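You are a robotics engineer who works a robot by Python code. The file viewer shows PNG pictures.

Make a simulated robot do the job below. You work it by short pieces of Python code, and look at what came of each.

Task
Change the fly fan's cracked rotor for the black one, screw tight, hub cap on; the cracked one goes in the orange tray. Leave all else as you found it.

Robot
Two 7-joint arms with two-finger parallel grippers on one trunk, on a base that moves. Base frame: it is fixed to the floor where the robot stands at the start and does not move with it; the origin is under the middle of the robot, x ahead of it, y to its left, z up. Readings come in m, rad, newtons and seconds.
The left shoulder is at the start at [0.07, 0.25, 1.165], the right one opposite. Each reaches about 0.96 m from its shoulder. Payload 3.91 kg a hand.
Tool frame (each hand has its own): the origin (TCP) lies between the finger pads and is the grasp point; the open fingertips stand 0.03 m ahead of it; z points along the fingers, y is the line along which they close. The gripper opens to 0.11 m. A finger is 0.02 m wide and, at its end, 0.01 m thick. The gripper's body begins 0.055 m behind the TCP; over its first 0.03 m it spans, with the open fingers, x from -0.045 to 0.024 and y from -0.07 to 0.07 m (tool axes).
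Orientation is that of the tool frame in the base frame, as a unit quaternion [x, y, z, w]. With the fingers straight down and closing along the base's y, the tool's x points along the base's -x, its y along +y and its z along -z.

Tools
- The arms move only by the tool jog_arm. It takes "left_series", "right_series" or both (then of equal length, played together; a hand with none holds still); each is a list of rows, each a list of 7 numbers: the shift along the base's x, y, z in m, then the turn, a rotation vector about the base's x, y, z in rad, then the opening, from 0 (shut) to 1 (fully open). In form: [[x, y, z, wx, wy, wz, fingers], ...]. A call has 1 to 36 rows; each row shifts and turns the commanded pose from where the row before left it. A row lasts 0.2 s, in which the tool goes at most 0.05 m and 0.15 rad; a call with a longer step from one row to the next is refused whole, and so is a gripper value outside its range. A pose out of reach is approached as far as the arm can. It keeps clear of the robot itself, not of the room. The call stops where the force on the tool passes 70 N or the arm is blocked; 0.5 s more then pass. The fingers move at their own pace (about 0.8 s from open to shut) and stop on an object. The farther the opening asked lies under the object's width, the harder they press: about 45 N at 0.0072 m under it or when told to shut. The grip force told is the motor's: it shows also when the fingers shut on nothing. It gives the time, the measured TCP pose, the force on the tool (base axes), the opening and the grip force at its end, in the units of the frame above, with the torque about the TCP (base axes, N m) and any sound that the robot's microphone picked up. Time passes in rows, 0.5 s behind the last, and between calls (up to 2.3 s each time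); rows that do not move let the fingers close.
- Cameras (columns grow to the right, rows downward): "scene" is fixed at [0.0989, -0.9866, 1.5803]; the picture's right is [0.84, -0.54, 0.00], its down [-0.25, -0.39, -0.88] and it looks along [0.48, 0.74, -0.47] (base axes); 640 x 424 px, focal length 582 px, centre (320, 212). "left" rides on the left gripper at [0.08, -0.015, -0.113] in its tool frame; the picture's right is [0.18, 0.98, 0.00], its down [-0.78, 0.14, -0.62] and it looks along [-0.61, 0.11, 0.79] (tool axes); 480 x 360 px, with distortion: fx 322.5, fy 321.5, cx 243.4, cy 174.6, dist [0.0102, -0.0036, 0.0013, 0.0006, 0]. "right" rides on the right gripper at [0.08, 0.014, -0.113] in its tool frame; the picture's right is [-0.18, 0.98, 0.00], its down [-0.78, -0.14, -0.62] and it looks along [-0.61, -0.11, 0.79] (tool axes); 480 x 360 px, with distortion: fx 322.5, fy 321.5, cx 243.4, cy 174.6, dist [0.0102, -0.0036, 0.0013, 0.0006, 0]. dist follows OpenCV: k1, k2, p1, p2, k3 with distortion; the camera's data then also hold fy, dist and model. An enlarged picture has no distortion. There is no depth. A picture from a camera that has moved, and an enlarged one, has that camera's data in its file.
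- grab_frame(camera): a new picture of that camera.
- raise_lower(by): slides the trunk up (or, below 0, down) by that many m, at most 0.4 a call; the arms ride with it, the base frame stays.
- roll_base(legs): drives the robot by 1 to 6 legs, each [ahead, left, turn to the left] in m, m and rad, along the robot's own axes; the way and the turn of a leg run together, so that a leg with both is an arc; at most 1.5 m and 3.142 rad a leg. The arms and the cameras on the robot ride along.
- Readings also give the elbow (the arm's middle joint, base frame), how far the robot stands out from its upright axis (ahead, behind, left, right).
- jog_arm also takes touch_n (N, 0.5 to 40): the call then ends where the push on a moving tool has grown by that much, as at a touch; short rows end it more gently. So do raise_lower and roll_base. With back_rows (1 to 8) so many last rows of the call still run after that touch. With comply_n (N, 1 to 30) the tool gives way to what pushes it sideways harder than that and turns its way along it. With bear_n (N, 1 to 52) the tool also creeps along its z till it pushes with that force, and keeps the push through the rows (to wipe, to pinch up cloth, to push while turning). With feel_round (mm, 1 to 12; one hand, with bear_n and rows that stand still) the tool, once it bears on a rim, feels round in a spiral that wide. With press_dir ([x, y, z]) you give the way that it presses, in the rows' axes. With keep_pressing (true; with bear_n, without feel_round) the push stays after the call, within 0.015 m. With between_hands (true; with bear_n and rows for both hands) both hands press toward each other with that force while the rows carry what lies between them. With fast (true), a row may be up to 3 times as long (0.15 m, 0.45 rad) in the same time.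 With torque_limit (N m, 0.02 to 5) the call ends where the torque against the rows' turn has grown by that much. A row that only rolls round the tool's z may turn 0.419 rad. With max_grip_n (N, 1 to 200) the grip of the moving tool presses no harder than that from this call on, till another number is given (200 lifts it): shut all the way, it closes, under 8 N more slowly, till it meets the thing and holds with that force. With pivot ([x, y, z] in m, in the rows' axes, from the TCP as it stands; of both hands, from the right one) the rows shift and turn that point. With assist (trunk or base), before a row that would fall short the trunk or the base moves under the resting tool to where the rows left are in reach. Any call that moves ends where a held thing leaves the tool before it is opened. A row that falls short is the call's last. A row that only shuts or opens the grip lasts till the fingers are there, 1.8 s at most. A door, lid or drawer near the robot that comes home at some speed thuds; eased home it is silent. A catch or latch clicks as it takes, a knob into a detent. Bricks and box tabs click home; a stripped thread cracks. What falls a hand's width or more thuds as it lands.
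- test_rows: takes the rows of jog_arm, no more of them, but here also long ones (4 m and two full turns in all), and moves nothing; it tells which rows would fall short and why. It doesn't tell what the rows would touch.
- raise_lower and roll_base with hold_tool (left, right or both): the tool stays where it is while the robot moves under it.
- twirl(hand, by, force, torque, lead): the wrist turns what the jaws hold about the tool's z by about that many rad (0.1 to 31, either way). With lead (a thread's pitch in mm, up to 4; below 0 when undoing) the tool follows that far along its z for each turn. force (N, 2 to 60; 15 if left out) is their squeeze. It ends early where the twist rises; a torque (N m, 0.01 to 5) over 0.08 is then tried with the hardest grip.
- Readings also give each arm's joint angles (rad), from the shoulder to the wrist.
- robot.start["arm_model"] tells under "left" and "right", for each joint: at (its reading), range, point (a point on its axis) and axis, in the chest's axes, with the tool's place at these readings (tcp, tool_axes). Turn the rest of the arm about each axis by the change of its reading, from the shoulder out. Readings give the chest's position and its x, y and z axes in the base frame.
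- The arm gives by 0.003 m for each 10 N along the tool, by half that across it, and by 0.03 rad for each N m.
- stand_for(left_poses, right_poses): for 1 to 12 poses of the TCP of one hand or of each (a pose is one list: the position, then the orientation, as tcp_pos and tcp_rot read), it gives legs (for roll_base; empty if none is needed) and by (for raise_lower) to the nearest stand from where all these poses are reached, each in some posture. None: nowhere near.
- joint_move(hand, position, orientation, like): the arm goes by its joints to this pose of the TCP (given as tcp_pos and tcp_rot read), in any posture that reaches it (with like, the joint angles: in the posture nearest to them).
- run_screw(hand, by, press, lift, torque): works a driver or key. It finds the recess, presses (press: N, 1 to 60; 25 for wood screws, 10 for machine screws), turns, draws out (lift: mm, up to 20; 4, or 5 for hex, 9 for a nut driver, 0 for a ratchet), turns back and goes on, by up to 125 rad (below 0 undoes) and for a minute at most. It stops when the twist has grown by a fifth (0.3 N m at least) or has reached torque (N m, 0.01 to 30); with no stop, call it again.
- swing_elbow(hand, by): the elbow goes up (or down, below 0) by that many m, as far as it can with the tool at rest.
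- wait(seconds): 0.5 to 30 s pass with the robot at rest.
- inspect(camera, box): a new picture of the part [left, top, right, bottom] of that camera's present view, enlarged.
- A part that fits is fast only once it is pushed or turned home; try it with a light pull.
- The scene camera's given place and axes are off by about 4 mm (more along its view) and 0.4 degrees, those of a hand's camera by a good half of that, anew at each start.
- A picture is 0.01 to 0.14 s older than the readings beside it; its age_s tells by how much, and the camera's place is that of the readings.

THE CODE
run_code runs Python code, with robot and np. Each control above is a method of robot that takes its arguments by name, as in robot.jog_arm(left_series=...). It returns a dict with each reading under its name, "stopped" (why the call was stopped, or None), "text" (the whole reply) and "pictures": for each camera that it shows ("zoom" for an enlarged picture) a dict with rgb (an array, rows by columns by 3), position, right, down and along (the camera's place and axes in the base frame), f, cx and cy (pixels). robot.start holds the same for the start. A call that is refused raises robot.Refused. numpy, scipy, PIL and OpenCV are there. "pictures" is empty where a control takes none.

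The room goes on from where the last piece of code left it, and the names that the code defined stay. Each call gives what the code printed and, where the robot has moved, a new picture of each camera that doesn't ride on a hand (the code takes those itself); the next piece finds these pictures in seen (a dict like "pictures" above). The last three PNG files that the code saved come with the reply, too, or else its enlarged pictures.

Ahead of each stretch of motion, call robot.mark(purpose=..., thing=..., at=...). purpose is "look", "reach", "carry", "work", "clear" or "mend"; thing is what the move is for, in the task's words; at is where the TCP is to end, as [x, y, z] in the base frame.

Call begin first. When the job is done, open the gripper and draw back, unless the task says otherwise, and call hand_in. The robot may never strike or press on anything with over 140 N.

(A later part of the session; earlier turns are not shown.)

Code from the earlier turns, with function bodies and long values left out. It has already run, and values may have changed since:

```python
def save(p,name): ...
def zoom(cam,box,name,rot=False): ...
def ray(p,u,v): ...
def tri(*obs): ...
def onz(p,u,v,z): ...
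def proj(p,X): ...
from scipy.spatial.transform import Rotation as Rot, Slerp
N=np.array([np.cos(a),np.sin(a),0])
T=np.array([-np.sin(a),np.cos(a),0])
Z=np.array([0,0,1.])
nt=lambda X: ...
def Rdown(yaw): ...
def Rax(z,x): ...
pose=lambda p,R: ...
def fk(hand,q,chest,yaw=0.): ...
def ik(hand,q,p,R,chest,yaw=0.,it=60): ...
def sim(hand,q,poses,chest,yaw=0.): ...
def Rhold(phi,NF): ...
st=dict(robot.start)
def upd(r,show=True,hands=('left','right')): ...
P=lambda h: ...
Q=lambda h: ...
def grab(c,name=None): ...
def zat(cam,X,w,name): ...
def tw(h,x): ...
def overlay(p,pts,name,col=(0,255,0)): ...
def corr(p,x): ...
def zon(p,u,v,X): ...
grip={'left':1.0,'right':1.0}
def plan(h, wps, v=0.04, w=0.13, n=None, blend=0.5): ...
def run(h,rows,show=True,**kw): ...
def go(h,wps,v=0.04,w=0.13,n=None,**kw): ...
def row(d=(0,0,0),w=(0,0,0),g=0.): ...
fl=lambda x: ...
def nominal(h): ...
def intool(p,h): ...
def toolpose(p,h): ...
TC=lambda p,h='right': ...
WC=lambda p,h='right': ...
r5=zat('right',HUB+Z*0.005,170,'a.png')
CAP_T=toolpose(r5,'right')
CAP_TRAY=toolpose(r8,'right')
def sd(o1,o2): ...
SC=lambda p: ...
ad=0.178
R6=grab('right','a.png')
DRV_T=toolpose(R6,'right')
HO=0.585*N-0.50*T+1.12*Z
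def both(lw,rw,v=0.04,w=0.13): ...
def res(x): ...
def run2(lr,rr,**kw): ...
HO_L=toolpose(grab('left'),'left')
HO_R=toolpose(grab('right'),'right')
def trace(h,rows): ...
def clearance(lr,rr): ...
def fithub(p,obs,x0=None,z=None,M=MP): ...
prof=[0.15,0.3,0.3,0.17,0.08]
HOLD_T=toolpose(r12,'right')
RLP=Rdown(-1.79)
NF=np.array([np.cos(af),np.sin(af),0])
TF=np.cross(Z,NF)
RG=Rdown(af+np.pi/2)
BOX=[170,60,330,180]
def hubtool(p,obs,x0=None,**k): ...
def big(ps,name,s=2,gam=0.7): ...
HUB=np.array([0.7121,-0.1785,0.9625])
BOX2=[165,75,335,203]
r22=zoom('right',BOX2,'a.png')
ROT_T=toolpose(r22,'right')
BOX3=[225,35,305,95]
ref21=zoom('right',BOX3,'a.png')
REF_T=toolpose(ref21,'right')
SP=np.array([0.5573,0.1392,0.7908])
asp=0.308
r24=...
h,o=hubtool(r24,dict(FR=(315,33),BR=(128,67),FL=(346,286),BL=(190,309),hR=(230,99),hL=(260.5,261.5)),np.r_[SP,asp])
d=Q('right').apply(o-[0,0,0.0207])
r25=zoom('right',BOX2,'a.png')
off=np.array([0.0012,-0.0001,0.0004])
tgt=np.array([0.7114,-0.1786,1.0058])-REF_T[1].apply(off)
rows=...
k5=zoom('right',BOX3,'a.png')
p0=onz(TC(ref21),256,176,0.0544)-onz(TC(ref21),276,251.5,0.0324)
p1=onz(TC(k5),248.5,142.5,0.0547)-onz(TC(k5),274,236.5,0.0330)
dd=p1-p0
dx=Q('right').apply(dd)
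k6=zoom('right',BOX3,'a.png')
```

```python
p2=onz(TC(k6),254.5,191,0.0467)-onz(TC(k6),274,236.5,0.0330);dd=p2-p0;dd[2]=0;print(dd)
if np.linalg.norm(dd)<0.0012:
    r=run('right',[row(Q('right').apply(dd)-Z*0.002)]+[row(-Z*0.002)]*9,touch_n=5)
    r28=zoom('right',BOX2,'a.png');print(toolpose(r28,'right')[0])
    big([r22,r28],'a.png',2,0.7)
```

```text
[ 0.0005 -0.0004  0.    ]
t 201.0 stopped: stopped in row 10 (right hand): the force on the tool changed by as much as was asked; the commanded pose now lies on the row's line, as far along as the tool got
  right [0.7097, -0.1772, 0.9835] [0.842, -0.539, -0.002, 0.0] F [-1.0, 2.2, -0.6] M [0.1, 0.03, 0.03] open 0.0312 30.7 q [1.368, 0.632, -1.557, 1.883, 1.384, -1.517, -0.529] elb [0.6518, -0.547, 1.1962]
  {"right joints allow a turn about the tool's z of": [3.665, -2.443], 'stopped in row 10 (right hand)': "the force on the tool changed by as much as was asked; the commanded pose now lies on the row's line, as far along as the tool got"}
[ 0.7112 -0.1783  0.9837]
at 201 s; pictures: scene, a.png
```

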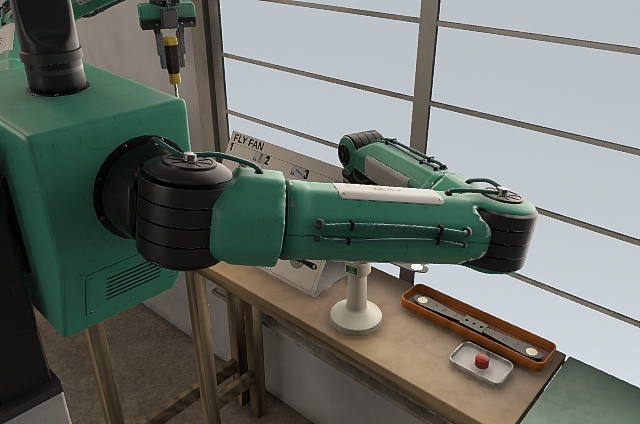

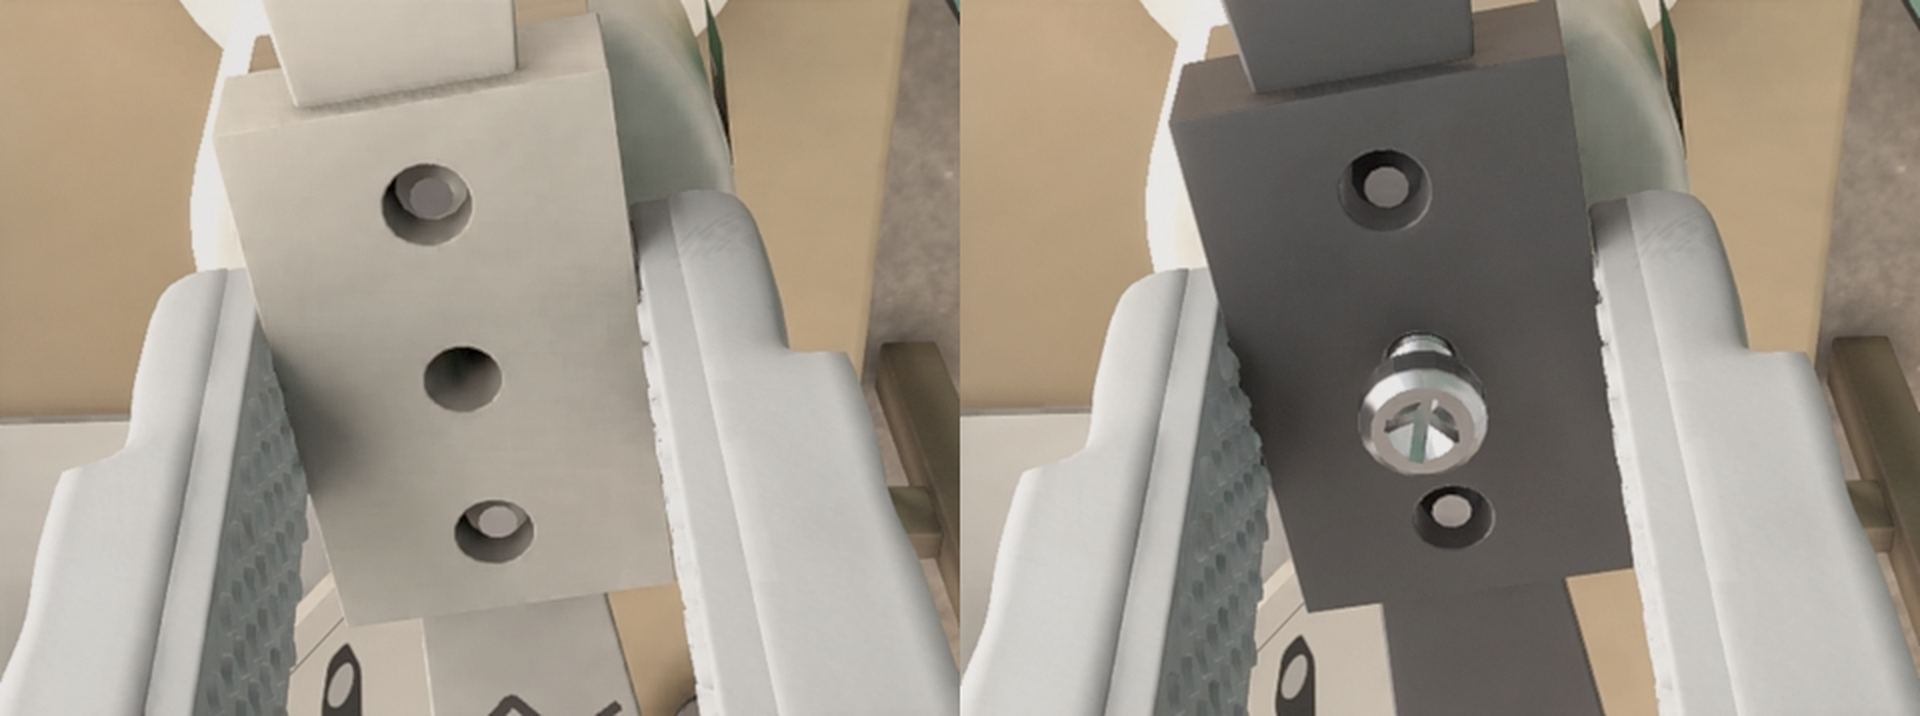

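```python
robot.mark(purpose='clear',thing='black rotor',at=fl(P('right')+Z*0.04))
run('right',[row(g=0.045/0.11)],show=False,max_grip_n=200)
PH=np.array([0.6925,-0.187,0.951]);RH=HOLD_T[1];zh=RH.apply([0,0,1])
rr=plan('right',[(P('right')+Z*0.045,None,0.06),(HUB-NF*0.055+Z*0.078,Slerp([0,1],Rot.concatenate([RH,RG]))(0.4),0.078),(PH-zh*0.05,RH,0.078)])
LT=np.array([0.7118,-0.178,1.160])
lr=plan('left',[(LT+Z*0.04+T*0.03,None,None),(LT,RLP,None)],v=0.045)
lr=[row()]*max(0,len(rr)-len(lr)+3)+lr;rr+=[row(g=rr[-1][6])]*(len(lr)-len(rr))
cl=clearance(lr,rr);print(len(lr),cl)
t=robot.test_rows(left_series=lr,right_series=rr)['text'];print(t)
if t.startswith('every') and cl.min()>0.045:
    robot.mark(purpose='reach',thing='screw',at=fl(LT))
    run2(lr,rr)
    l9=zat('left',HUB,100,'b.png');r29=zat('right',HUB+Z*0.002,200,'c.png')
```

```text
20 [0.429 0.425 0.427 0.43  0.433 0.437 0.423 0.39  0.348 0.308 0.267 0.228
 0.19  0.154 0.124 0.103 0.089 0.08  0.067 0.065]
every row is in reach
t 206.8 stopped: None
  left [0.7116, -0.1801, 1.1598] [0.78, 0.626, 0.001, -0.001] F [0.0, 0.8, -0.7] M [-0.01, 0.0, 0.03] open 0.029 44.6 q [1.78, 0.024, -1.597, 1.466, -1.365, 1.573, 2.574] elb [0.5626, 0.1629, 1.3458]
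  right [0.6584, -0.204, 0.9829] [-0.193, 0.88, 0.096, 0.424] F [0.1, 0.0, 0.9] M [0.02, -0.01, 0.02] open 0.0782 0.1 q [0.84, 0.843, -1.393, 2.403, 0.103, -1.395, 1.318] elb [0.5541, -0.6323, 1.0796]
  {"left joints allow a turn about the tool's z of": [5.585, -0.873], "right joints allow a turn about the tool's z of": [3.142, -5.236]}
at 207 s; pictures: scene, b.png, c.png
```

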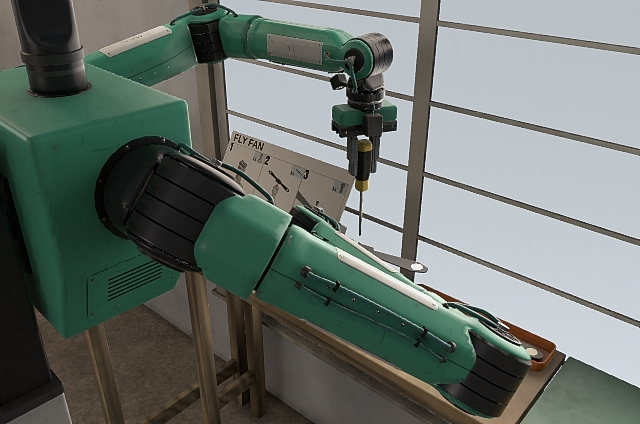

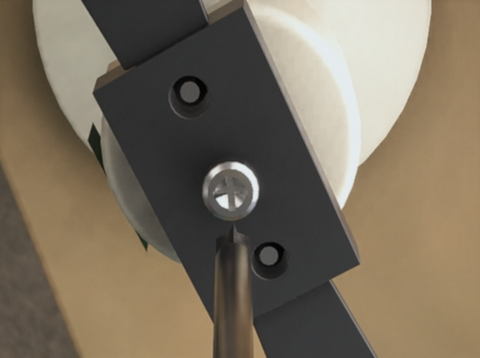

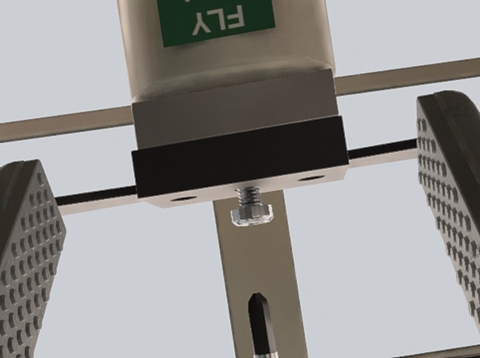

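```python
hr,o=hubtool(r29,dict(FR=(138,198),FL=(349,163.5),fr=(131.5,150),fl=(342,115.5),hR=(183,199),hL=(311,178)))
tip=zon(WC(r29),256.5,293,hr);head=zon(WC(r29),252.5,222,hr);print('tip-head',(tip-head)@TF,(tip-head)[2],'head',head-hr[:3])
gap=(tip-head)[2]
tL,RLm=toolpose(l9,'left');tp=tL+RLm.apply(onz(TC(l9,'left'),233,222,0.1685));hd=onz(WC(l9,'left'),230,192,tp[2]-gap);print('left: tip-head',(tp-hd)@NF,(tp-hd)@TF)
dR=Q('right').apply(o-np.array([-0.022,0,0.008]));dL=-NF*((tp-hd)@NF)-TF*((tip-head)@TF)-Z*(gap-0.0045);print(dR,dL)
run2([row(dL*k) for k in prof],[row(dR*k,g=g/0.11) for k,g in zip(prof,[.078,.076,.072,.068,.064])])
r30=zoom('right',[170,120,330,240],'a.png');l10=zat('left',HUB,80,'b.png')
```

```text
hub [ 0.7129 -0.1782  0.9632  0.4201] rms 0.57
   tool [ 0.6578 -0.2041  0.9815] in tool [-0.0236  0.0003  0.0591]
tip-head -0.001638500844882005 0.018504356619505558 head [-0.0001  0.0002  0.0089]
left: tip-head 0.0004453400949025216 -0.0002960051969174143
[ 0.037   0.0177 -0.0306] [-0.0011  0.0013 -0.014 ]
t 208.8 stopped: None
  left [0.709, -0.1773, 1.1476] [0.78, 0.626, 0.001, -0.001] F [-0.9, 0.5, -0.9] M [-0.02, 0.0, -0.01] open 0.029 44.7 q [1.765, 0.031, -1.609, 1.484, -1.381, 1.555, 2.583] elb [0.5636, 0.1655, 1.3426]
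  right [0.695, -0.1852, 0.9504] [-0.191, 0.879, 0.095, 0.426] F [0.3, -0.2, -0.4] M [0.01, 0.0, 0.0] open 0.0643 0.1 q [0.827, 0.792, -1.389, 2.257, 0.089, -1.299, 1.299] elb [0.5553, -0.617, 1.0666]
  {"left joints allow a turn about the tool's z of": [5.585, -0.873], "right joints allow a turn about the tool's z of": [3.142, -5.236]}
at 209 s; pictures: scene, a.png, b.png
```

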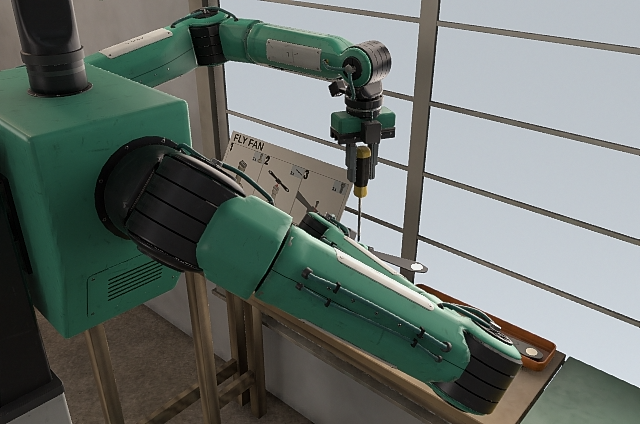

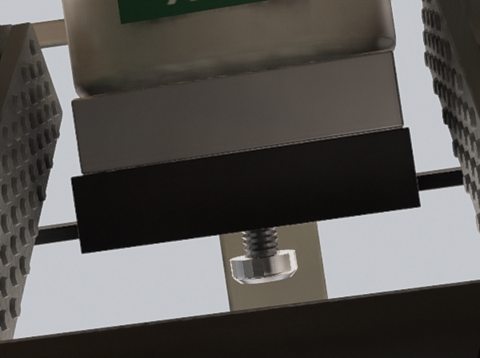

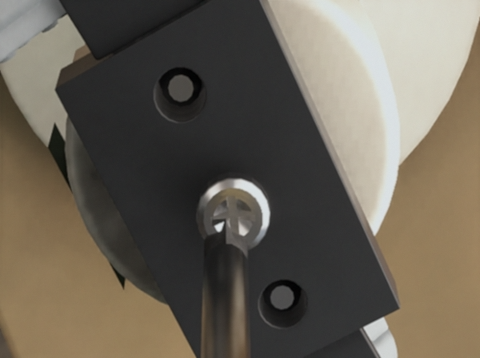

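```python
hr,o=hubtool(r30,dict(FR=(81,254),FL=(420,206),fr=(71,177),fl=(409,127)))
run2([row(Q('left').apply([-0.0011,0.001,0])),row()],[row(Q('right').apply([0,o[1],0]),g=0.06/0.11),row(g=0)])
run('right',[row()],show=True)
k7=zoom('right',[215,168,295,228],'a.png',True)
robot.mark(purpose='work',thing='screw',at=fl(P('left')-Z*0.012))
r=upd(robot.run_screw(hand='left',by=40,press=10,lift=4));print(r['text'][-200:])
k8=zoom('right',[215,168,295,228],'b.png',True);l7=zat('left',HUB,100,'c.png')
```

```text
hub [ 0.713  -0.1789  0.9643  0.3573] rms 0.59
   tool [ 0.6942 -0.1866  0.9517] in tool [-0.0225 -0.0008  0.0081]
t 209.8 stopped: None
  left [0.7095, -0.1775, 1.1474] [0.78, 0.626, 0.001, -0.001] F [-0.4, -0.1, -0.6] M [-0.03, -0.01, 0.0] open 0.029 45.0 q [1.765, 0.03, -1.611, 1.48, -1.381, 1.555, 2.581] elb [0.5592, 0.1654, 1.3409]
  right [0.695, -0.185, 0.9504] [-0.193, 0.88, 0.094, 0.425] F [-0.4, -0.1, 2.9] M [-0.03, -0.02, 0.0] open 0.053 44.7 q [0.827, 0.792, -1.388, 2.255, 0.091, -1.295, 1.297] elb [0.5553, -0.617, 1.0666]
  {"left joints allow a turn about the tool's z of": [5.585, -0.873], "right joints allow a turn about the tool's z of": [3.142, -5.236]}
t 210.1 stopped: None
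  right [0.695, -0.185, 0.9504] [-0.193, 0.88, 0.094, 0.425] F [-0.5, 0.7, 2.4] M [-0.03, -0.01, -0.02] open 0.053 45.1 q [0.827, 0.792, -1.388, 2.255, 0.091, -1.295, 1.297] elb [0.5553, -0.617, 1.0666]
  {'left_mean force': [0.14, 0.12, -0.61], 'right_mean force': [-1.01, 0.07, 2.6], "right joints allow a turn about the tool's z of": [3.142, -5.236]}
t 267.4 stopped: None
  left [0.7099, -0.177, 1.1423] [0.227, 0.974, 0.0, -0.002] F [0.4, 0.5, -0.8] M [-0.05, 0.0, 0.0] open 0.029 45.0 q [1.646, 0.026, -1.48, 1.48, -1.504, 1.672, -2.358] elb [0.5678, 0.1635, 1.2977]
  right [0.6951, -0.1851, 0.9504] [-0.192, 0.879, 0.094, 0.426] F [-1.2, 1.1, 4.0] M [-0.02, -0.11, -0.01] open 0.053 44.5 q [0.827, 0.794, -1.388, 2.255, 0.087, -1.295, 1.299] elb [0.5553, -0.617, 1.0666]
  {'turned': 8.081}
-0.17, 0.217]
stands out: [0.588, 0.29, 0.312, 0.597]
chest position: [0.1661, -0.1736, 1.2652]
chest axes: [[0.9766, 0.2152, -0.0035], [-0.2152, 0.9766, 0.0011], [0.0037, -0.0003, 1.0]]
turned: 8.081
at 267 s; pictures: scene, a.png, b.png, c.png
```

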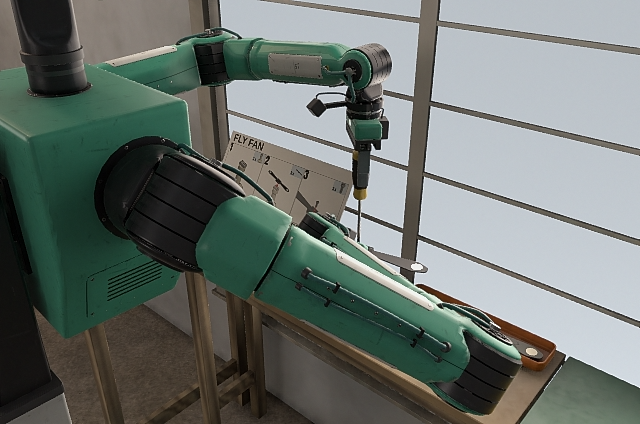

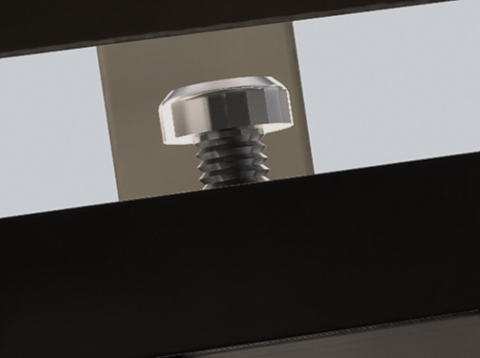

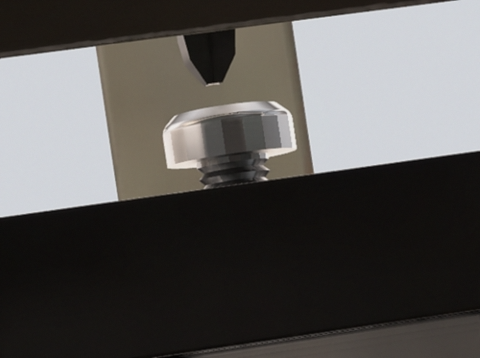

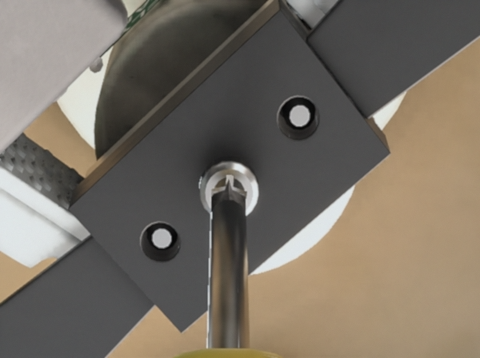

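```python
r=upd(robot.run_screw(hand='left',by=30,press=10,lift=4));print(r['text'][-300:])
k9=zoom('right',[215,168,295,228],'b.png',True);l7=zat('left',HUB,100,'c.png')
```

```text
t 321.4 stopped: None
  left [0.7103, -0.1792, 1.1398] [0.056, 0.998, 0.0, -0.005] F [0.1, 1.3, 0.5] M [0.0, -0.01, -0.01] open 0.029 45.2 q [1.648, 0.026, -1.491, 1.475, -1.497, 1.662, -2.014] elb [0.5678, 0.1635, 1.2977]
  right [0.6951, -0.1852, 0.9504] [-0.192, 0.879, 0.094, 0.426] F [0.0, -0.4, 4.0] M [0.04, -0.1, 0.03] open 0.053 44.7 q [0.827, 0.794, -1.388, 2.255, 0.087, -1.295, 1.299] elb [0.5553, -0.617, 1.0666]
  {'turned': 19.076}
 [0.5553, -0.617, 1.0666]
trunk travel left (down, up): [-0.7, 0.24]
robot x, y, heading: [0.1611, -0.17, 0.217]
stands out: [0.583, 0.29, 0.312, 0.597]
chest position: [0.1662, -0.1737, 1.2652]
chest axes: [[0.9766, 0.2152, -0.0036], [-0.2152, 0.9766, 0.0012], [0.0037, -0.0004, 1.0]]
turned: 19.076
at 321 s; pictures: scene, b.png, c.png
```

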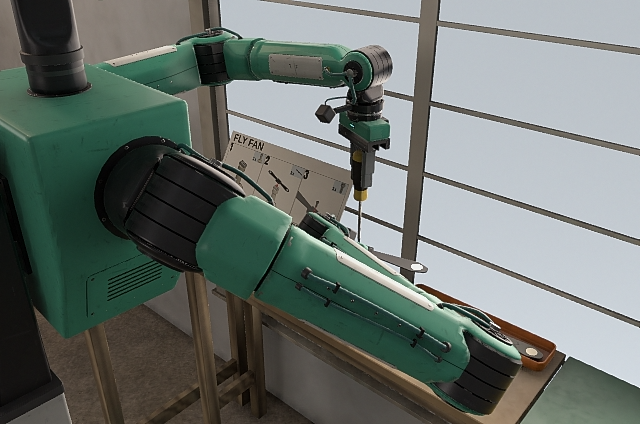

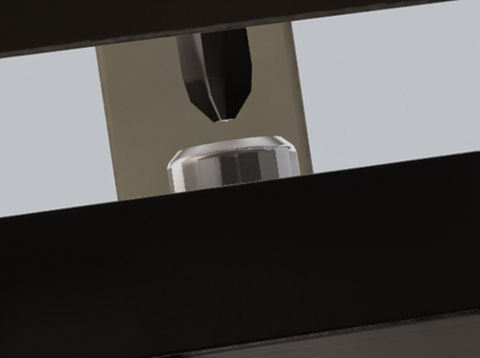

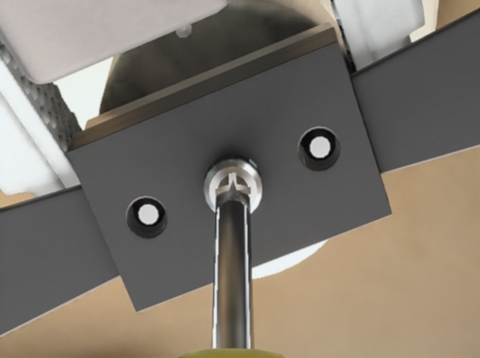

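```python
r=upd(robot.run_screw(hand='left',by=9,press=12,lift=4));print(r['text'][-400:])
k10=zoom('right',[215,168,295,228],'b.png',True);l7=zat('left',HUB,100,'c.png')
```

```text
t 327.0 stopped: the twist has grown
  left [0.7134, -0.1784, 1.1338] [0.993, -0.122, 0.003, 0.001] F [-0.4, 1.1, 0.2] M [-0.03, -0.03, -0.01] open 0.029 44.8 q [1.702, 0.031, -1.569, 1.482, -1.449, 1.583, 0.993] elb [0.5654, 0.1642, 1.3179]
  right [0.6953, -0.1878, 0.95] [-0.188, 0.88, 0.091, 0.427] F [0.7, -0.5, 3.5] M [-0.14, -0.13, -0.26] open 0.0531 44.1 q [0.827, 0.791, -1.388, 2.255, 0.084, -1.306, 1.302] elb [0.5561, -0.6189, 1.0671]
  {'turned': 0.122}
nt angles: [0.827, 0.791, -1.388, 2.255, 0.084, -1.306, 1.302]
right_elbow: [0.5561, -0.6189, 1.0671]
trunk travel left (down, up): [-0.7, 0.24]
robot x, y, heading: [0.1611, -0.17, 0.217]
stands out: [0.639, 0.29, 0.313, 0.596]
chest position: [0.1663, -0.174, 1.265]
chest axes: [[0.9766, 0.215, -0.0036], [-0.215, 0.9766, 0.0014], [0.0038, -0.0006, 1.0]]
turned: 0.122
stopped: the twist has grown
at 327 s; pictures: scene, b.png, c.png
```

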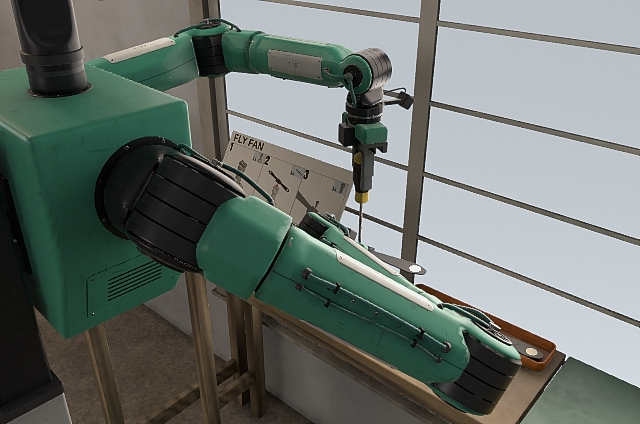

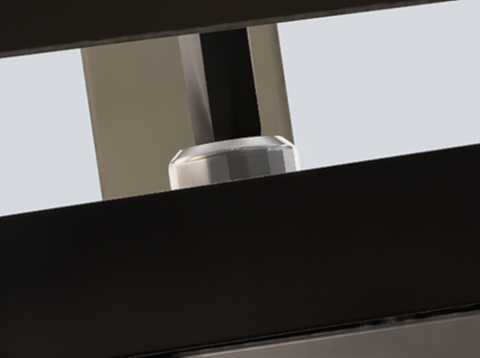

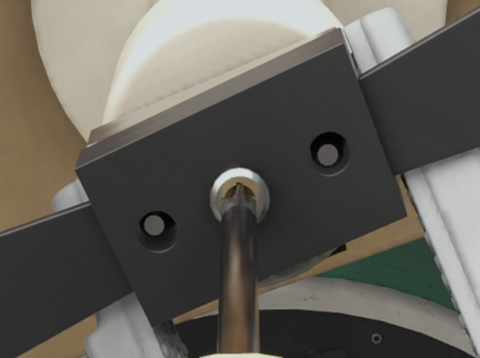

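```python
Qa=Q('left');la=zat('left',HUB,60,'a.png')
r=run('left',[row()]*2+[row(w=-Z*0.02)]*22,bear_n=12,torque_limit=0.45,pivot=fl(Q('left').apply([0.0008,0,0.168])))
print('turned',(Q('left')*Qa.inv()).as_rotvec(),'right M',r['right_moment'],r['right_contact_force'],r['right_tcp_rot'])
k11=zoom('right',[215,168,295,228],'b.png',True);lb=zat('left',HUB,60,'c.png')
```

```text
t 329.6 stopped: stopped in row 11 (left hand): the torque grew by the amount asked; the commanded pose is now the measured one
  left [0.7133, -0.1782, 1.1337] [0.983, -0.181, 0.002, 0.004] F [-0.1, 0.3, 0.0] M [-0.01, 0.05, 0.17] open 0.029 45.2 q [1.696, 0.033, -1.562, 1.478, -1.449, 1.587, 0.867] elb [0.565, 0.1661, 1.3136]
  {"left joints allow a turn about the tool's z of": [3.84, -2.094], 'stopped in row 11 (left hand)': 'the torque grew by the amount asked; the commanded pose is now the measured one'}
turned [-0.0054  0.0025 -0.1197] right M [-0.05, -0.08, -0.07] [-0.6, 0.3, -0.6] [-0.188, 0.88, 0.091, 0.427]
at 330 s; pictures: scene, a.png, b.png, c.png
```

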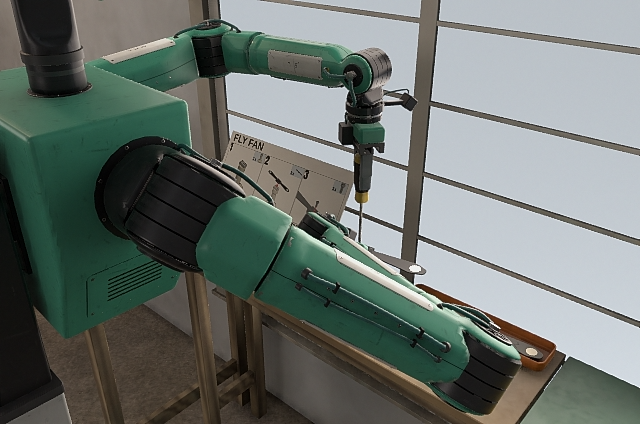

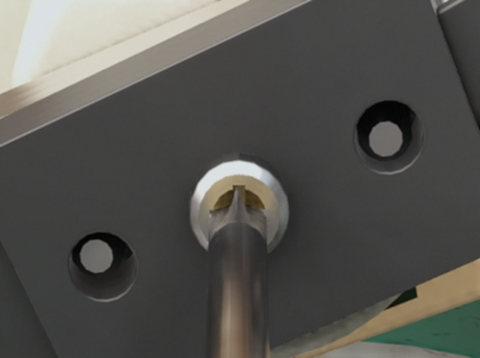

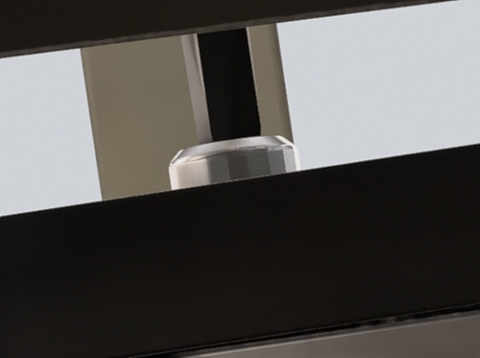

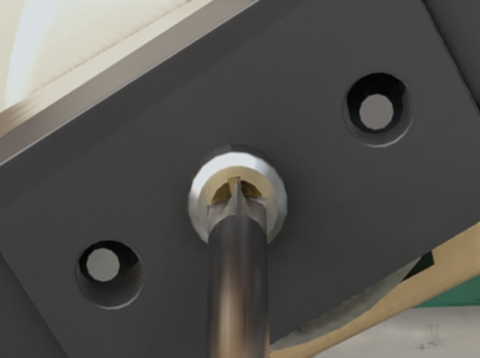

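```python
robot.mark(purpose='carry',thing='screwdriver',at=fl(HO_L[0]))
run('left',[row(w=Z*0.05),row(Z*0.006),row(Z*0.015),row(Z*0.015)])
yaw0=(Q('left')*Rdown(ad).inv()).as_rotvec()[2];print(yaw0)
tilt=(HO_L[1]*Rdown(ad).inv()).as_rotvec();p0_=P('left')
lw=[]
for s in np.linspace(0,1,9)[1:]:
    u=np.clip((s-0.2)/0.8,0,1)**1.2
    lw.append((p0_+(HO_L[0]-p0_)*u+Z*0.025*np.sin(np.pi*s),Rot.from_rotvec(tilt*u)*Rdown(ad+yaw0*(1-s)),None))
lr=plan('left',lw,w=0.14)
g0=grip['right'];grip['right']=0.07/0.11
PRE=HO_R[0]+HO_R[1].apply([0,0,-0.055])
rr=[row(g=0.07/0.11)]*3+plan('right',[(P('right')-zh*0.06,None,None),(PRE,HO_R[1],0.06)]);grip['right']=g0
n=max(len(lr),len(rr));lr+=[row()]*(n-len(lr));rr+=[row(g=rr[-1][6])]*(n-len(rr))
cl=clearance(lr,rr);print(n,cl,min((p+R.apply([0,0,0.169]))[2] for p,R in trace('left',lr)))
t=robot.test_rows(left_series=lr,right_series=rr)['text'];print(t)
if t.startswith('every') and cl[5:].min()>0.04:
    run2(lr,rr)
    d3=zoom('right',[130,0,370,180],'a.png');l11=zoom('left',[0,0,400,300],'b.png');s12=zat('scene',HO+Z*0.04,160,'c.png')
```

```text
t 330.9 stopped: None
  left [0.7138, -0.1785, 1.1693] [0.987, -0.158, 0.002, 0.004] F [0.2, -0.9, -0.3] M [0.02, -0.05, -0.02] open 0.029 45.0 q [1.742, 0.03, -1.527, 1.461, -1.408, 1.627, 0.906] elb [0.566, 0.1657, 1.3343]
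  {"left joints allow a turn about the tool's z of": [3.84, -2.094]}
2.6461009549977685
22 [0.036 0.036 0.036 0.046 0.067 0.07  0.059 0.051 0.046 0.045 0.047 0.05
 0.055 0.061 0.068 0.073 0.073 0.069 0.067 0.065 0.062 0.061] 1.0016999220895895
every row is in reach
t 335.7 stopped: None
  left [0.6843, -0.2756, 1.1428] [-0.083, 0.92, -0.382, 0.033] F [0.1, 0.2, -0.2] M [0.05, 0.01, -0.01] open 0.029 45.0 q [1.375, 0.129, -1.326, 1.726, -1.688, 1.026, -1.632] elb [0.5521, 0.2044, 1.1942]
  right [0.7042, -0.357, 1.163] [0.718, -0.6, -0.271, -0.228] F [0.4, 0.3, 0.5] M [-0.03, -0.05, 0.0] open 0.0611 0.1 q [1.347, 1.332, -1.199, 2.014, 2.14, -1.258, -0.904] elb [0.4769, -0.7531, 1.2477]
  {"left joints allow a turn about the tool's z of": [1.222, -4.887], "right joints allow a turn about the tool's z of": [4.014, -2.094]}
at 336 s; pictures: scene, a.png, b.png, c.png
```

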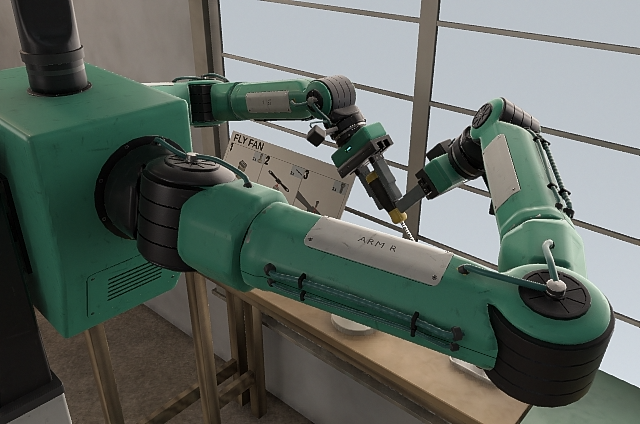

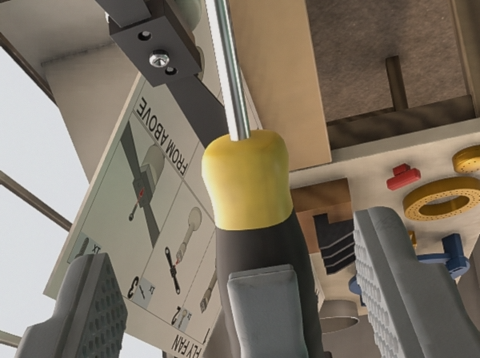

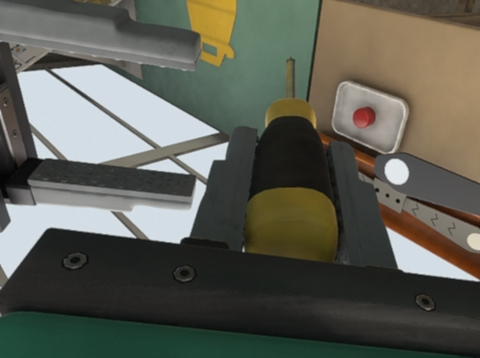

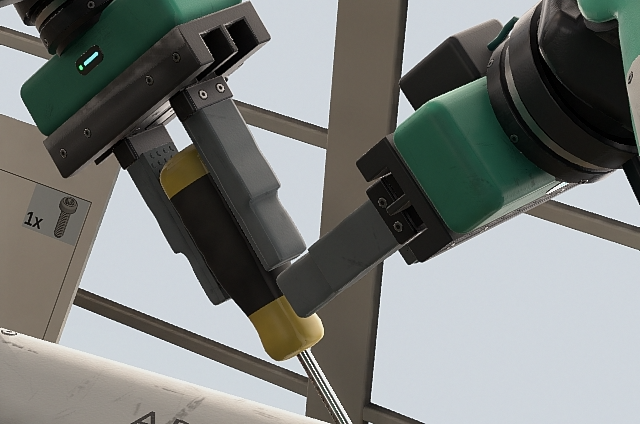

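```python
c=onz(TC(d3),240,137,0.076);f_=onz(TC(l11,'left'),196,70,0.0395);print(c,f_)
dz=0.0112-f_[1];c=onz(TC(d3),240,137,0.0208+dz);print(dz,c)
d=Q('right').apply(c-[0.0143,-0.0003,0.0208])
robot.mark(purpose='reach',thing='screwdriver',at=fl(P('right')+d))
go('right',[(P('right')+d,None,0.038)],v=0.025)
d4=zoom('right',[130,0,370,180],'a.png');l12=zoom('left',[180,20,300,110],'b.png')
```

```text
[0.0162 0.0048 0.076 ] [ 0.0258 -0.0425  0.0395]
0.05366478279823857 [0.0168 0.0049 0.0745]
t 337.4 stopped: None
  right [0.692, -0.3252, 1.1209] [0.718, -0.6, -0.27, -0.227] F [-1.0, 0.0, 0.3] M [-0.02, -0.02, 0.01] open 0.0369 0.1 q [1.34, 1.295, -1.304, 2.072, 2.061, -1.133, -0.869] elb [0.4904, -0.7443, 1.24]
  {"right joints allow a turn about the tool's z of": [3.84, -2.094]}
at 337 s; pictures: scene, a.png, b.png
```

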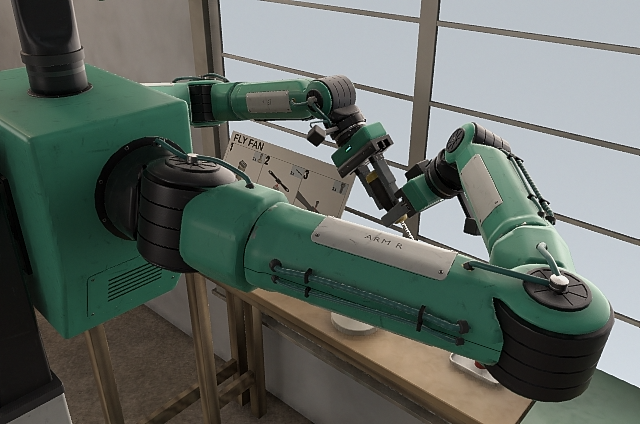

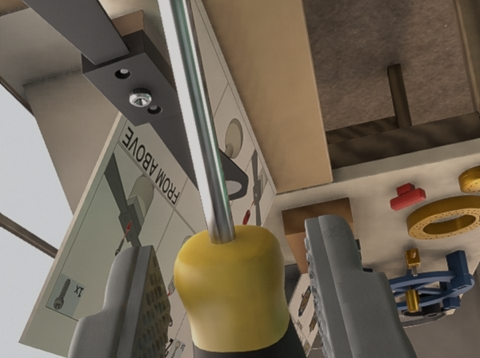

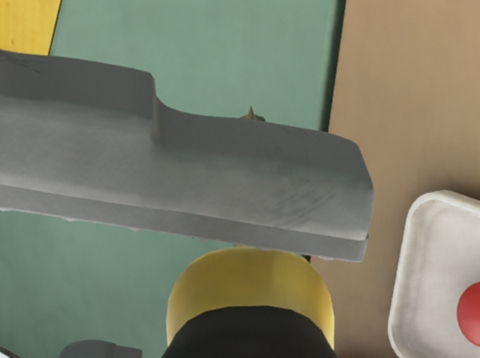

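```python
r=run('right',[row(g=0)])
assert 0.022<r['right_opening']<0.03 and r['right_gripper_force']>30
REST=0.60*N-0.05*T+1.27*Z
robot.mark(purpose='clear',thing='screwdriver',at=fl(REST))
run('left',[row(g=0.055/0.11)],show=False)
lr=plan('left',[(tw('left',[0,0,-0.09]),None,0.06),(REST,Rdown(0.217),0.11)])
DP=DRV_T[0]
rr=[row()]*4+plan('right',[(DP+Z*0.23-N*0.04,DRV_T[1],None),(DP+Z*0.13-N*0.035,None,None),(DP+Z*0.05,None,None),(DP+Z*0.012,None,None)])
n=max(len(lr),len(rr));lr+=[row(g=1)]*(n-len(lr));rr+=[row()]*(n-len(rr))
t=robot.test_rows(left_series=lr,right_series=rr)['text'];print(t,n)
if t.startswith('every'):
    robot.mark(purpose='carry',thing='screwdriver',at=fl(DP))
    run2(lr,rr)
    r=run('right',[row(-Z*0.003)]*6,touch_n=3)
    R12=grab('right');big([R6,R12],'a.png',1,1)
```

```text
t 338.0 stopped: None
  right [0.692, -0.326, 1.1196] [0.718, -0.599, -0.27, -0.228] F [-0.5, 0.6, -0.3] M [-0.01, -0.03, 0.0] open 0.0264 45.2 q [1.339, 1.293, -1.302, 2.07, 2.063, -1.133, -0.871] elb [0.4894, -0.7447, 1.2417]
  {'left_mean force': [0.02, -0.63, -1.06], 'right_mean force': [0.25, 0.44, 0.26], "right joints allow a turn about the tool's z of": [3.84, -2.094]}
every row is in reach 18
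t 343.3 stopped: None
  left [0.5912, 0.1096, 1.271] [-0.105, 0.994, 0.0, 0.001] F [0.2, 0.6, 0.8] M [-0.02, 0.02, 0.0] open 0.1079 0.1 q [1.932, 0.785, -1.452, 1.986, -1.183, 1.798, -1.888] elb [0.3874, 0.4071, 1.3737]
  right [0.7382, -0.3972, 0.8261] [0.767, -0.642, -0.001, 0.002] F [0.2, -0.7, 0.5] M [-0.01, -0.02, 0.04] open 0.0264 44.9 q [1.11, 1.031, -1.634, 1.789, 1.223, -1.185, -0.698] elb [0.5511, -0.6846, 1.1647]
  {"left joints allow a turn about the tool's z of": [1.047, -5.411], "right joints allow a turn about the tool's z of": [3.84, -2.269]}
t 345.1 stopped: stopped in row 6 (right hand): the force on the tool changed by as much as was asked; the commanded pose now lies on the row's line, as far along as the tool got
  right [0.7388, -0.3979, 0.8109] [0.767, -0.642, -0.002, 0.003] F [-0.8, -0.9, 0.8] M [0.01, 0.02, -0.03] open 0.0264 44.9 q [1.087, 1.018, -1.637, 1.761, 1.21, -1.162, -0.702] elb [0.5519, -0.6786, 1.1551]
  {"right joints allow a turn about the tool's z of": [3.84, -2.269], 'stopped in row 6 (right hand)': "the force on the tool changed by as much as was asked; the commanded pose now lies on the row's line, as far along as the tool got"}
at 345 s; pictures: scene, a.png
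```

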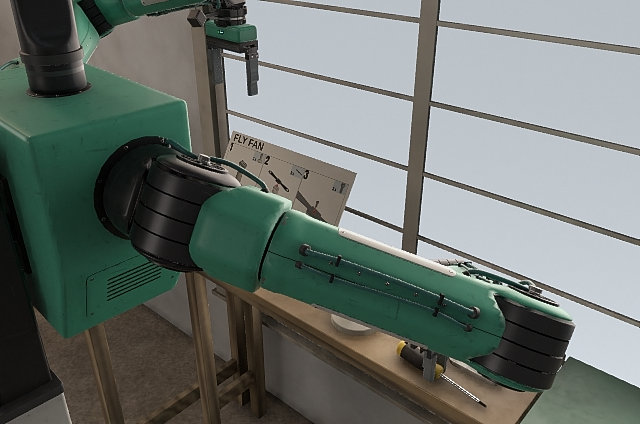

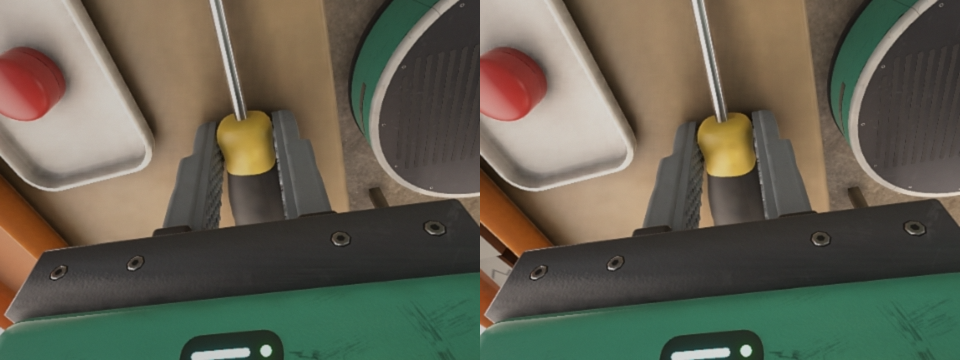

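```python
robot.mark(purpose='clear',thing='screwdriver',at=fl(P('right')+Z*0.045))
run('right',[row(g=0.04/0.11)],show=False)
def yel(p):
    im=p['rgb'].astype(int);m=(im[...,0]>110)&(im[...,2]<0.42*im[...,0])&(im[...,1]>0.72*im[...,0]);m[:, :180]=0;m[:,320:]=0;return np.argwhere(m).mean(0)
R13=grab('right');print(yel(R12),yel(R13))
if abs(yel(R12)[1]-yel(R13)[1])<6:
    robot.mark(purpose='reach',thing='hub cap',at=fl(CAP_TRAY[0]))
    go('right',[(P('right')+Z*0.045,None,None),((P('right')+CAP_TRAY[0])/2+Z*0.06,None,None),(CAP_TRAY[0]+Z*0.045,CAP_TRAY[1],0.042),(CAP_TRAY[0]+Z*0.025,None,None)],v=0.035)
    r31=zoom('right',BOX,'a.png')
else: save(R13,'a.png')
```

```text
[141.9508 248.3035] [137.9076 251.8284]
t 347.6 stopped: None
  right [0.8333, -0.4305, 0.8433] [0.797, -0.604, 0.003, 0.001] F [0.3, -0.7, 0.9] M [0.03, -0.02, 0.0] open 0.0403 0.0 q [1.169, 0.963, -1.585, 1.497, 1.349, -1.213, -1.049] elb [0.5709, -0.6611, 1.1681]
  {"right joints allow a turn about the tool's z of": [4.014, -1.92]}
at 348 s; pictures: scene, a.png
```

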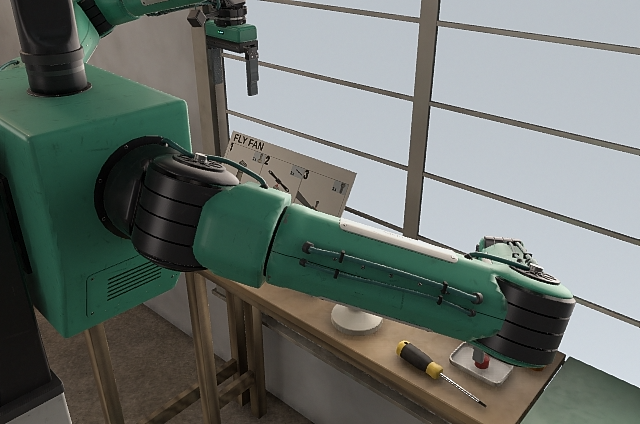

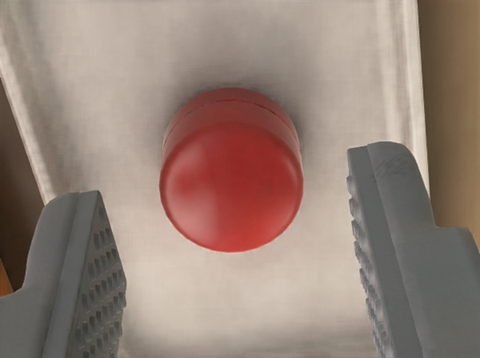

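```python
def capc(p,top,bot,l,r_,zb):
    u=(l+r_)/2;a_=onz(TC(p),u,top,zb);b_=onz(TC(p),u,bot,zb-0.016);return (a_+b_)/2,np.linalg.norm((a_-b_)[:2])
c0=capc(r5,124,299,170,322,0.0355);c1=capc(r31,87,252,159.5,303,0.0355+0.026);print(c0,c1,toolpose(r31,'right')[0])
d=Q('right').apply([c1[0][0]-c0[0][0],c1[0][1]-c0[0][1],0.0265])
run('right',[row(d*k,g=0.039/0.11) for k in(0.25,0.45,0.3)]+[row(g=0.039/0.11),row(),row()],max_grip_n=35)
r32=zoom('right',BOX2,'a.png');CAP2=toolpose(r32,'right');print(CAP2[0])
assert 0.022<st['right_opening']<0.029
robot.mark(purpose='carry',thing='hub cap',at=fl(CAP_T[0]))
go('right',[([0.829,-0.422,0.985],None,None),([0.80,-0.365,1.04],None,None),(CAP_T[0]+Z*0.045-TF*0.02,RG,None),(CAP_T[0]+Z*0.022,RG,None)])
r33=zoom('right',[165,30,335,158],'b.png');r34=zoom('right',BOX2,'c.png')
```

```text
(array([-0.0015, -0.0002,  0.0275]), np.float64(0.027059271802490802)) (array([-0.0029, -0.0003,  0.0535]), np.float64(0.026763986234237386)) [ 0.8333 -0.4308  0.8437]
t 349.7 stopped: None
  right [0.8327, -0.4285, 0.8151] [0.796, -0.605, 0.001, 0.002] F [-0.6, 0.5, 0.0] M [-0.02, 0.02, 0.03] open 0.0261 30.1 q [1.127, 0.935, -1.588, 1.45, 1.337, -1.175, -1.058] elb [0.5744, -0.6516, 1.1551]
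  {'left_mean force': [0.04, 0.16, -0.26], 'right_mean force': [0.17, 0.11, -0.13], "right joints allow a turn about the tool's z of": [4.014, -1.92]}
[ 0.8323 -0.4298  0.8153]
t 353.5 stopped: None
  right [0.7117, -0.1801, 1.0193] [0.84, -0.543, -0.001, -0.003] F [-0.5, 0.9, -0.3] M [0.01, -0.01, 0.04] open 0.0261 30.2 q [1.414, 0.644, -1.51, 1.909, 1.436, -1.573, -0.515] elb [0.6539, -0.5484, 1.2139]
  {"right joints allow a turn about the tool's z of": [3.491, -2.443]}
at 354 s; pictures: scene, a.png, b.png, c.png
```

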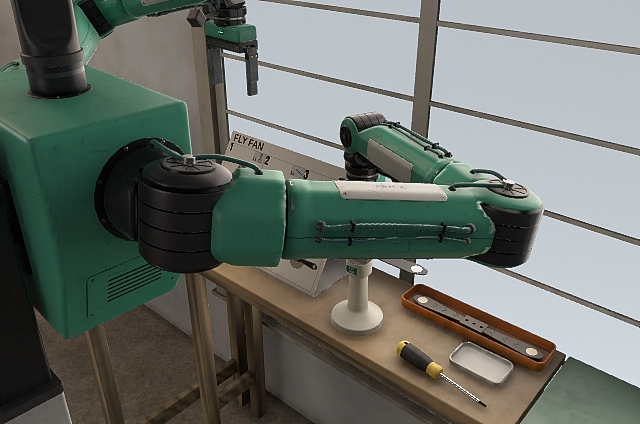

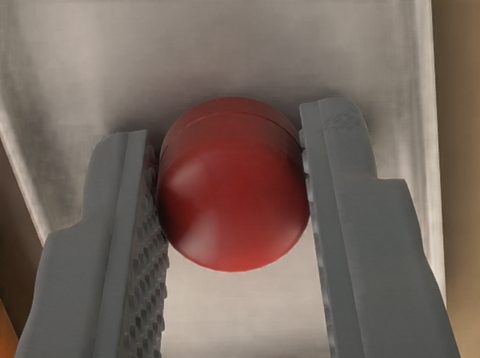

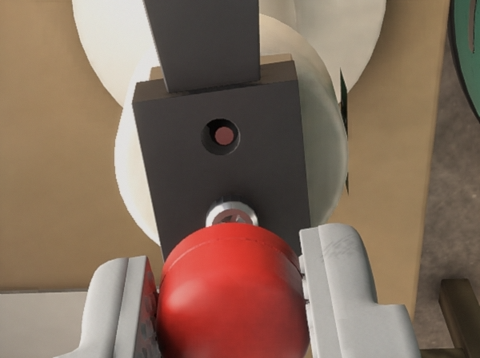

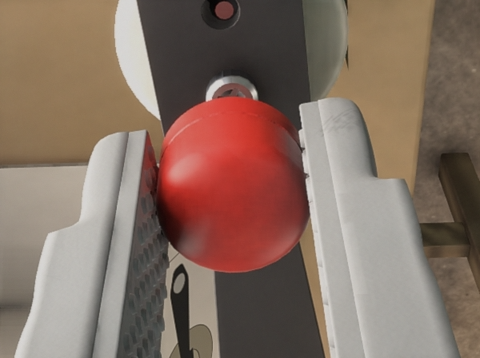

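```python
h,o=hubtool(r33,dict(FR=(299,80),BR=(132,103),hR=(221,136),hC=(231.5,224)))
cc=capc(r34,96,272,157,310,0.0345);print(cc)
sc=onz(TC(r33),231.5,224,0.0572);print(sc)
h5,o5=hubtool(r5,dict(FR=(316,38),BR=(132,66),hR=(231,102)),z=CAP_T[0][2]-0.0355);print('orig cap-hub',c0[0]-o5)
dd=sc-cc[0];dd[2]=0;print(dd)
run('right',[row(Q('right').apply(dd)-Z*0.006),row(-Z*0.007),row()])
r35=zoom('right',[165,30,335,158],'b.png')
```

```text
hub [ 0.7129 -0.1827  0.9685  0.3735] rms 1.53
   tool [ 0.7121 -0.1797  1.0197] in tool [0.0032 0.0008 0.0512]
(array([-0.0022, -0.0001,  0.0265]), np.float64(0.027243524274638997))
[-0.0004  0.0001  0.0572]
hub [ 0.7114 -0.1783  0.9628  0.4047] rms 1.36
   tool [ 0.7115 -0.1787  0.9983] in tool [-0.0003 -0.0001  0.0355]
orig cap-hub [-0.0012 -0.0002 -0.008 ]
[0.0018 0.0002 0.    ]
t 354.4 stopped: None
  right [0.7121, -0.1816, 1.0083] [0.84, -0.543, -0.001, -0.003] F [0.2, -0.6, -0.2] M [0.01, -0.01, -0.01] open 0.0261 29.9 q [1.395, 0.646, -1.518, 1.908, 1.414, -1.557, -0.518] elb [0.6535, -0.5519, 1.2038]
  {"right joints allow a turn about the tool's z of": [3.491, -2.443]}
at 354 s; pictures: scene, b.png
```

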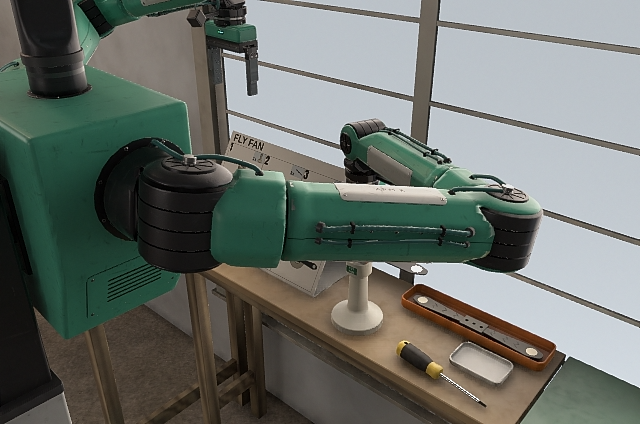

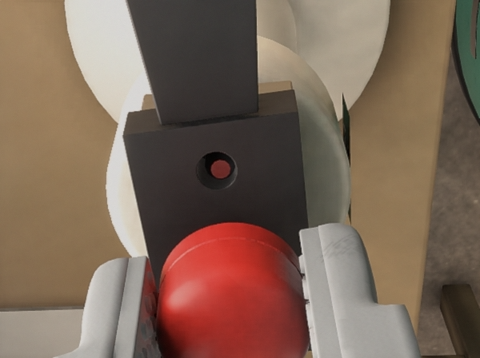

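```python
h,o=hubtool(r35,dict(FR=(298,111),BR=(123,137),hR=(216.5,170.5)))
h,o=hubtool(r35,dict(FR=(298,111),BR=(123,137),hR=(216.5,170.5)),z=toolpose(r35,'right')[0][2]-0.0443)
e0=onz(TC(r5),246,124,0.0355)-onz(TC(r5),231,98,0.0385)
e1=onz(TC(r35),233.5,222,0.0345)-onz(TC(r35),220,169,0.0473)
print(e0,e1,'by pin',(e0-e1)[0],'by hub',o-cc[0]+(c0[0]-o5))
```

```text
hub [ 0.713  -0.1819  0.9667  0.3948] rms 0.28
   tool [ 0.7126 -0.1815  1.0092] in tool [ 0.0007 -0.      0.0425]
hub [ 0.7129 -0.1812  0.9649  0.3945] rms 0.62
   tool [ 0.7126 -0.1815  1.0092] in tool [ 0.0001 -0.0002  0.0443]
[-0.004  0.002 -0.003] [-0.0048  0.0016 -0.0128] by pin 0.0007775548440569352 by hub [ 0.001  -0.0002  0.0098]
at 354 s; pictures: none, as the robot has not moved
```

```python
r=run('right',[row(Q('right').apply([0.0004,-0.0001,0])-Z*0.002)]+[row(-Z*0.002)]*7,touch_n=4)
r36=zat('right',HUB+Z*0.005,170,'a.png');print(toolpose(r36,'right')[0]);big([r5,r36],'a.png',2,0.7)
```

```text
t 356.6 stopped: stopped in row 8 (right hand): the force on the tool changed by as much as was asked; the commanded pose now lies on the row's line, as far along as the tool got
  right [0.7129, -0.1809, 0.9967] [0.84, -0.543, -0.002, -0.003] F [-1.9, 0.3, 0.4] M [0.01, -0.01, 0.01] open 0.0261 30.0 q [1.377, 0.646, -1.525, 1.899, 1.398, -1.545, -0.525] elb [0.6521, -0.55, 1.1994]
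  {"right joints allow a turn about the tool's z of": [3.665, -2.443], 'stopped in row 8 (right hand)': "the force on the tool changed by as much as was asked; the commanded pose now lies on the row's line, as far along as the tool got"}
[ 0.7128 -0.1826  0.9971]
at 357 s; pictures: scene, a.png
```

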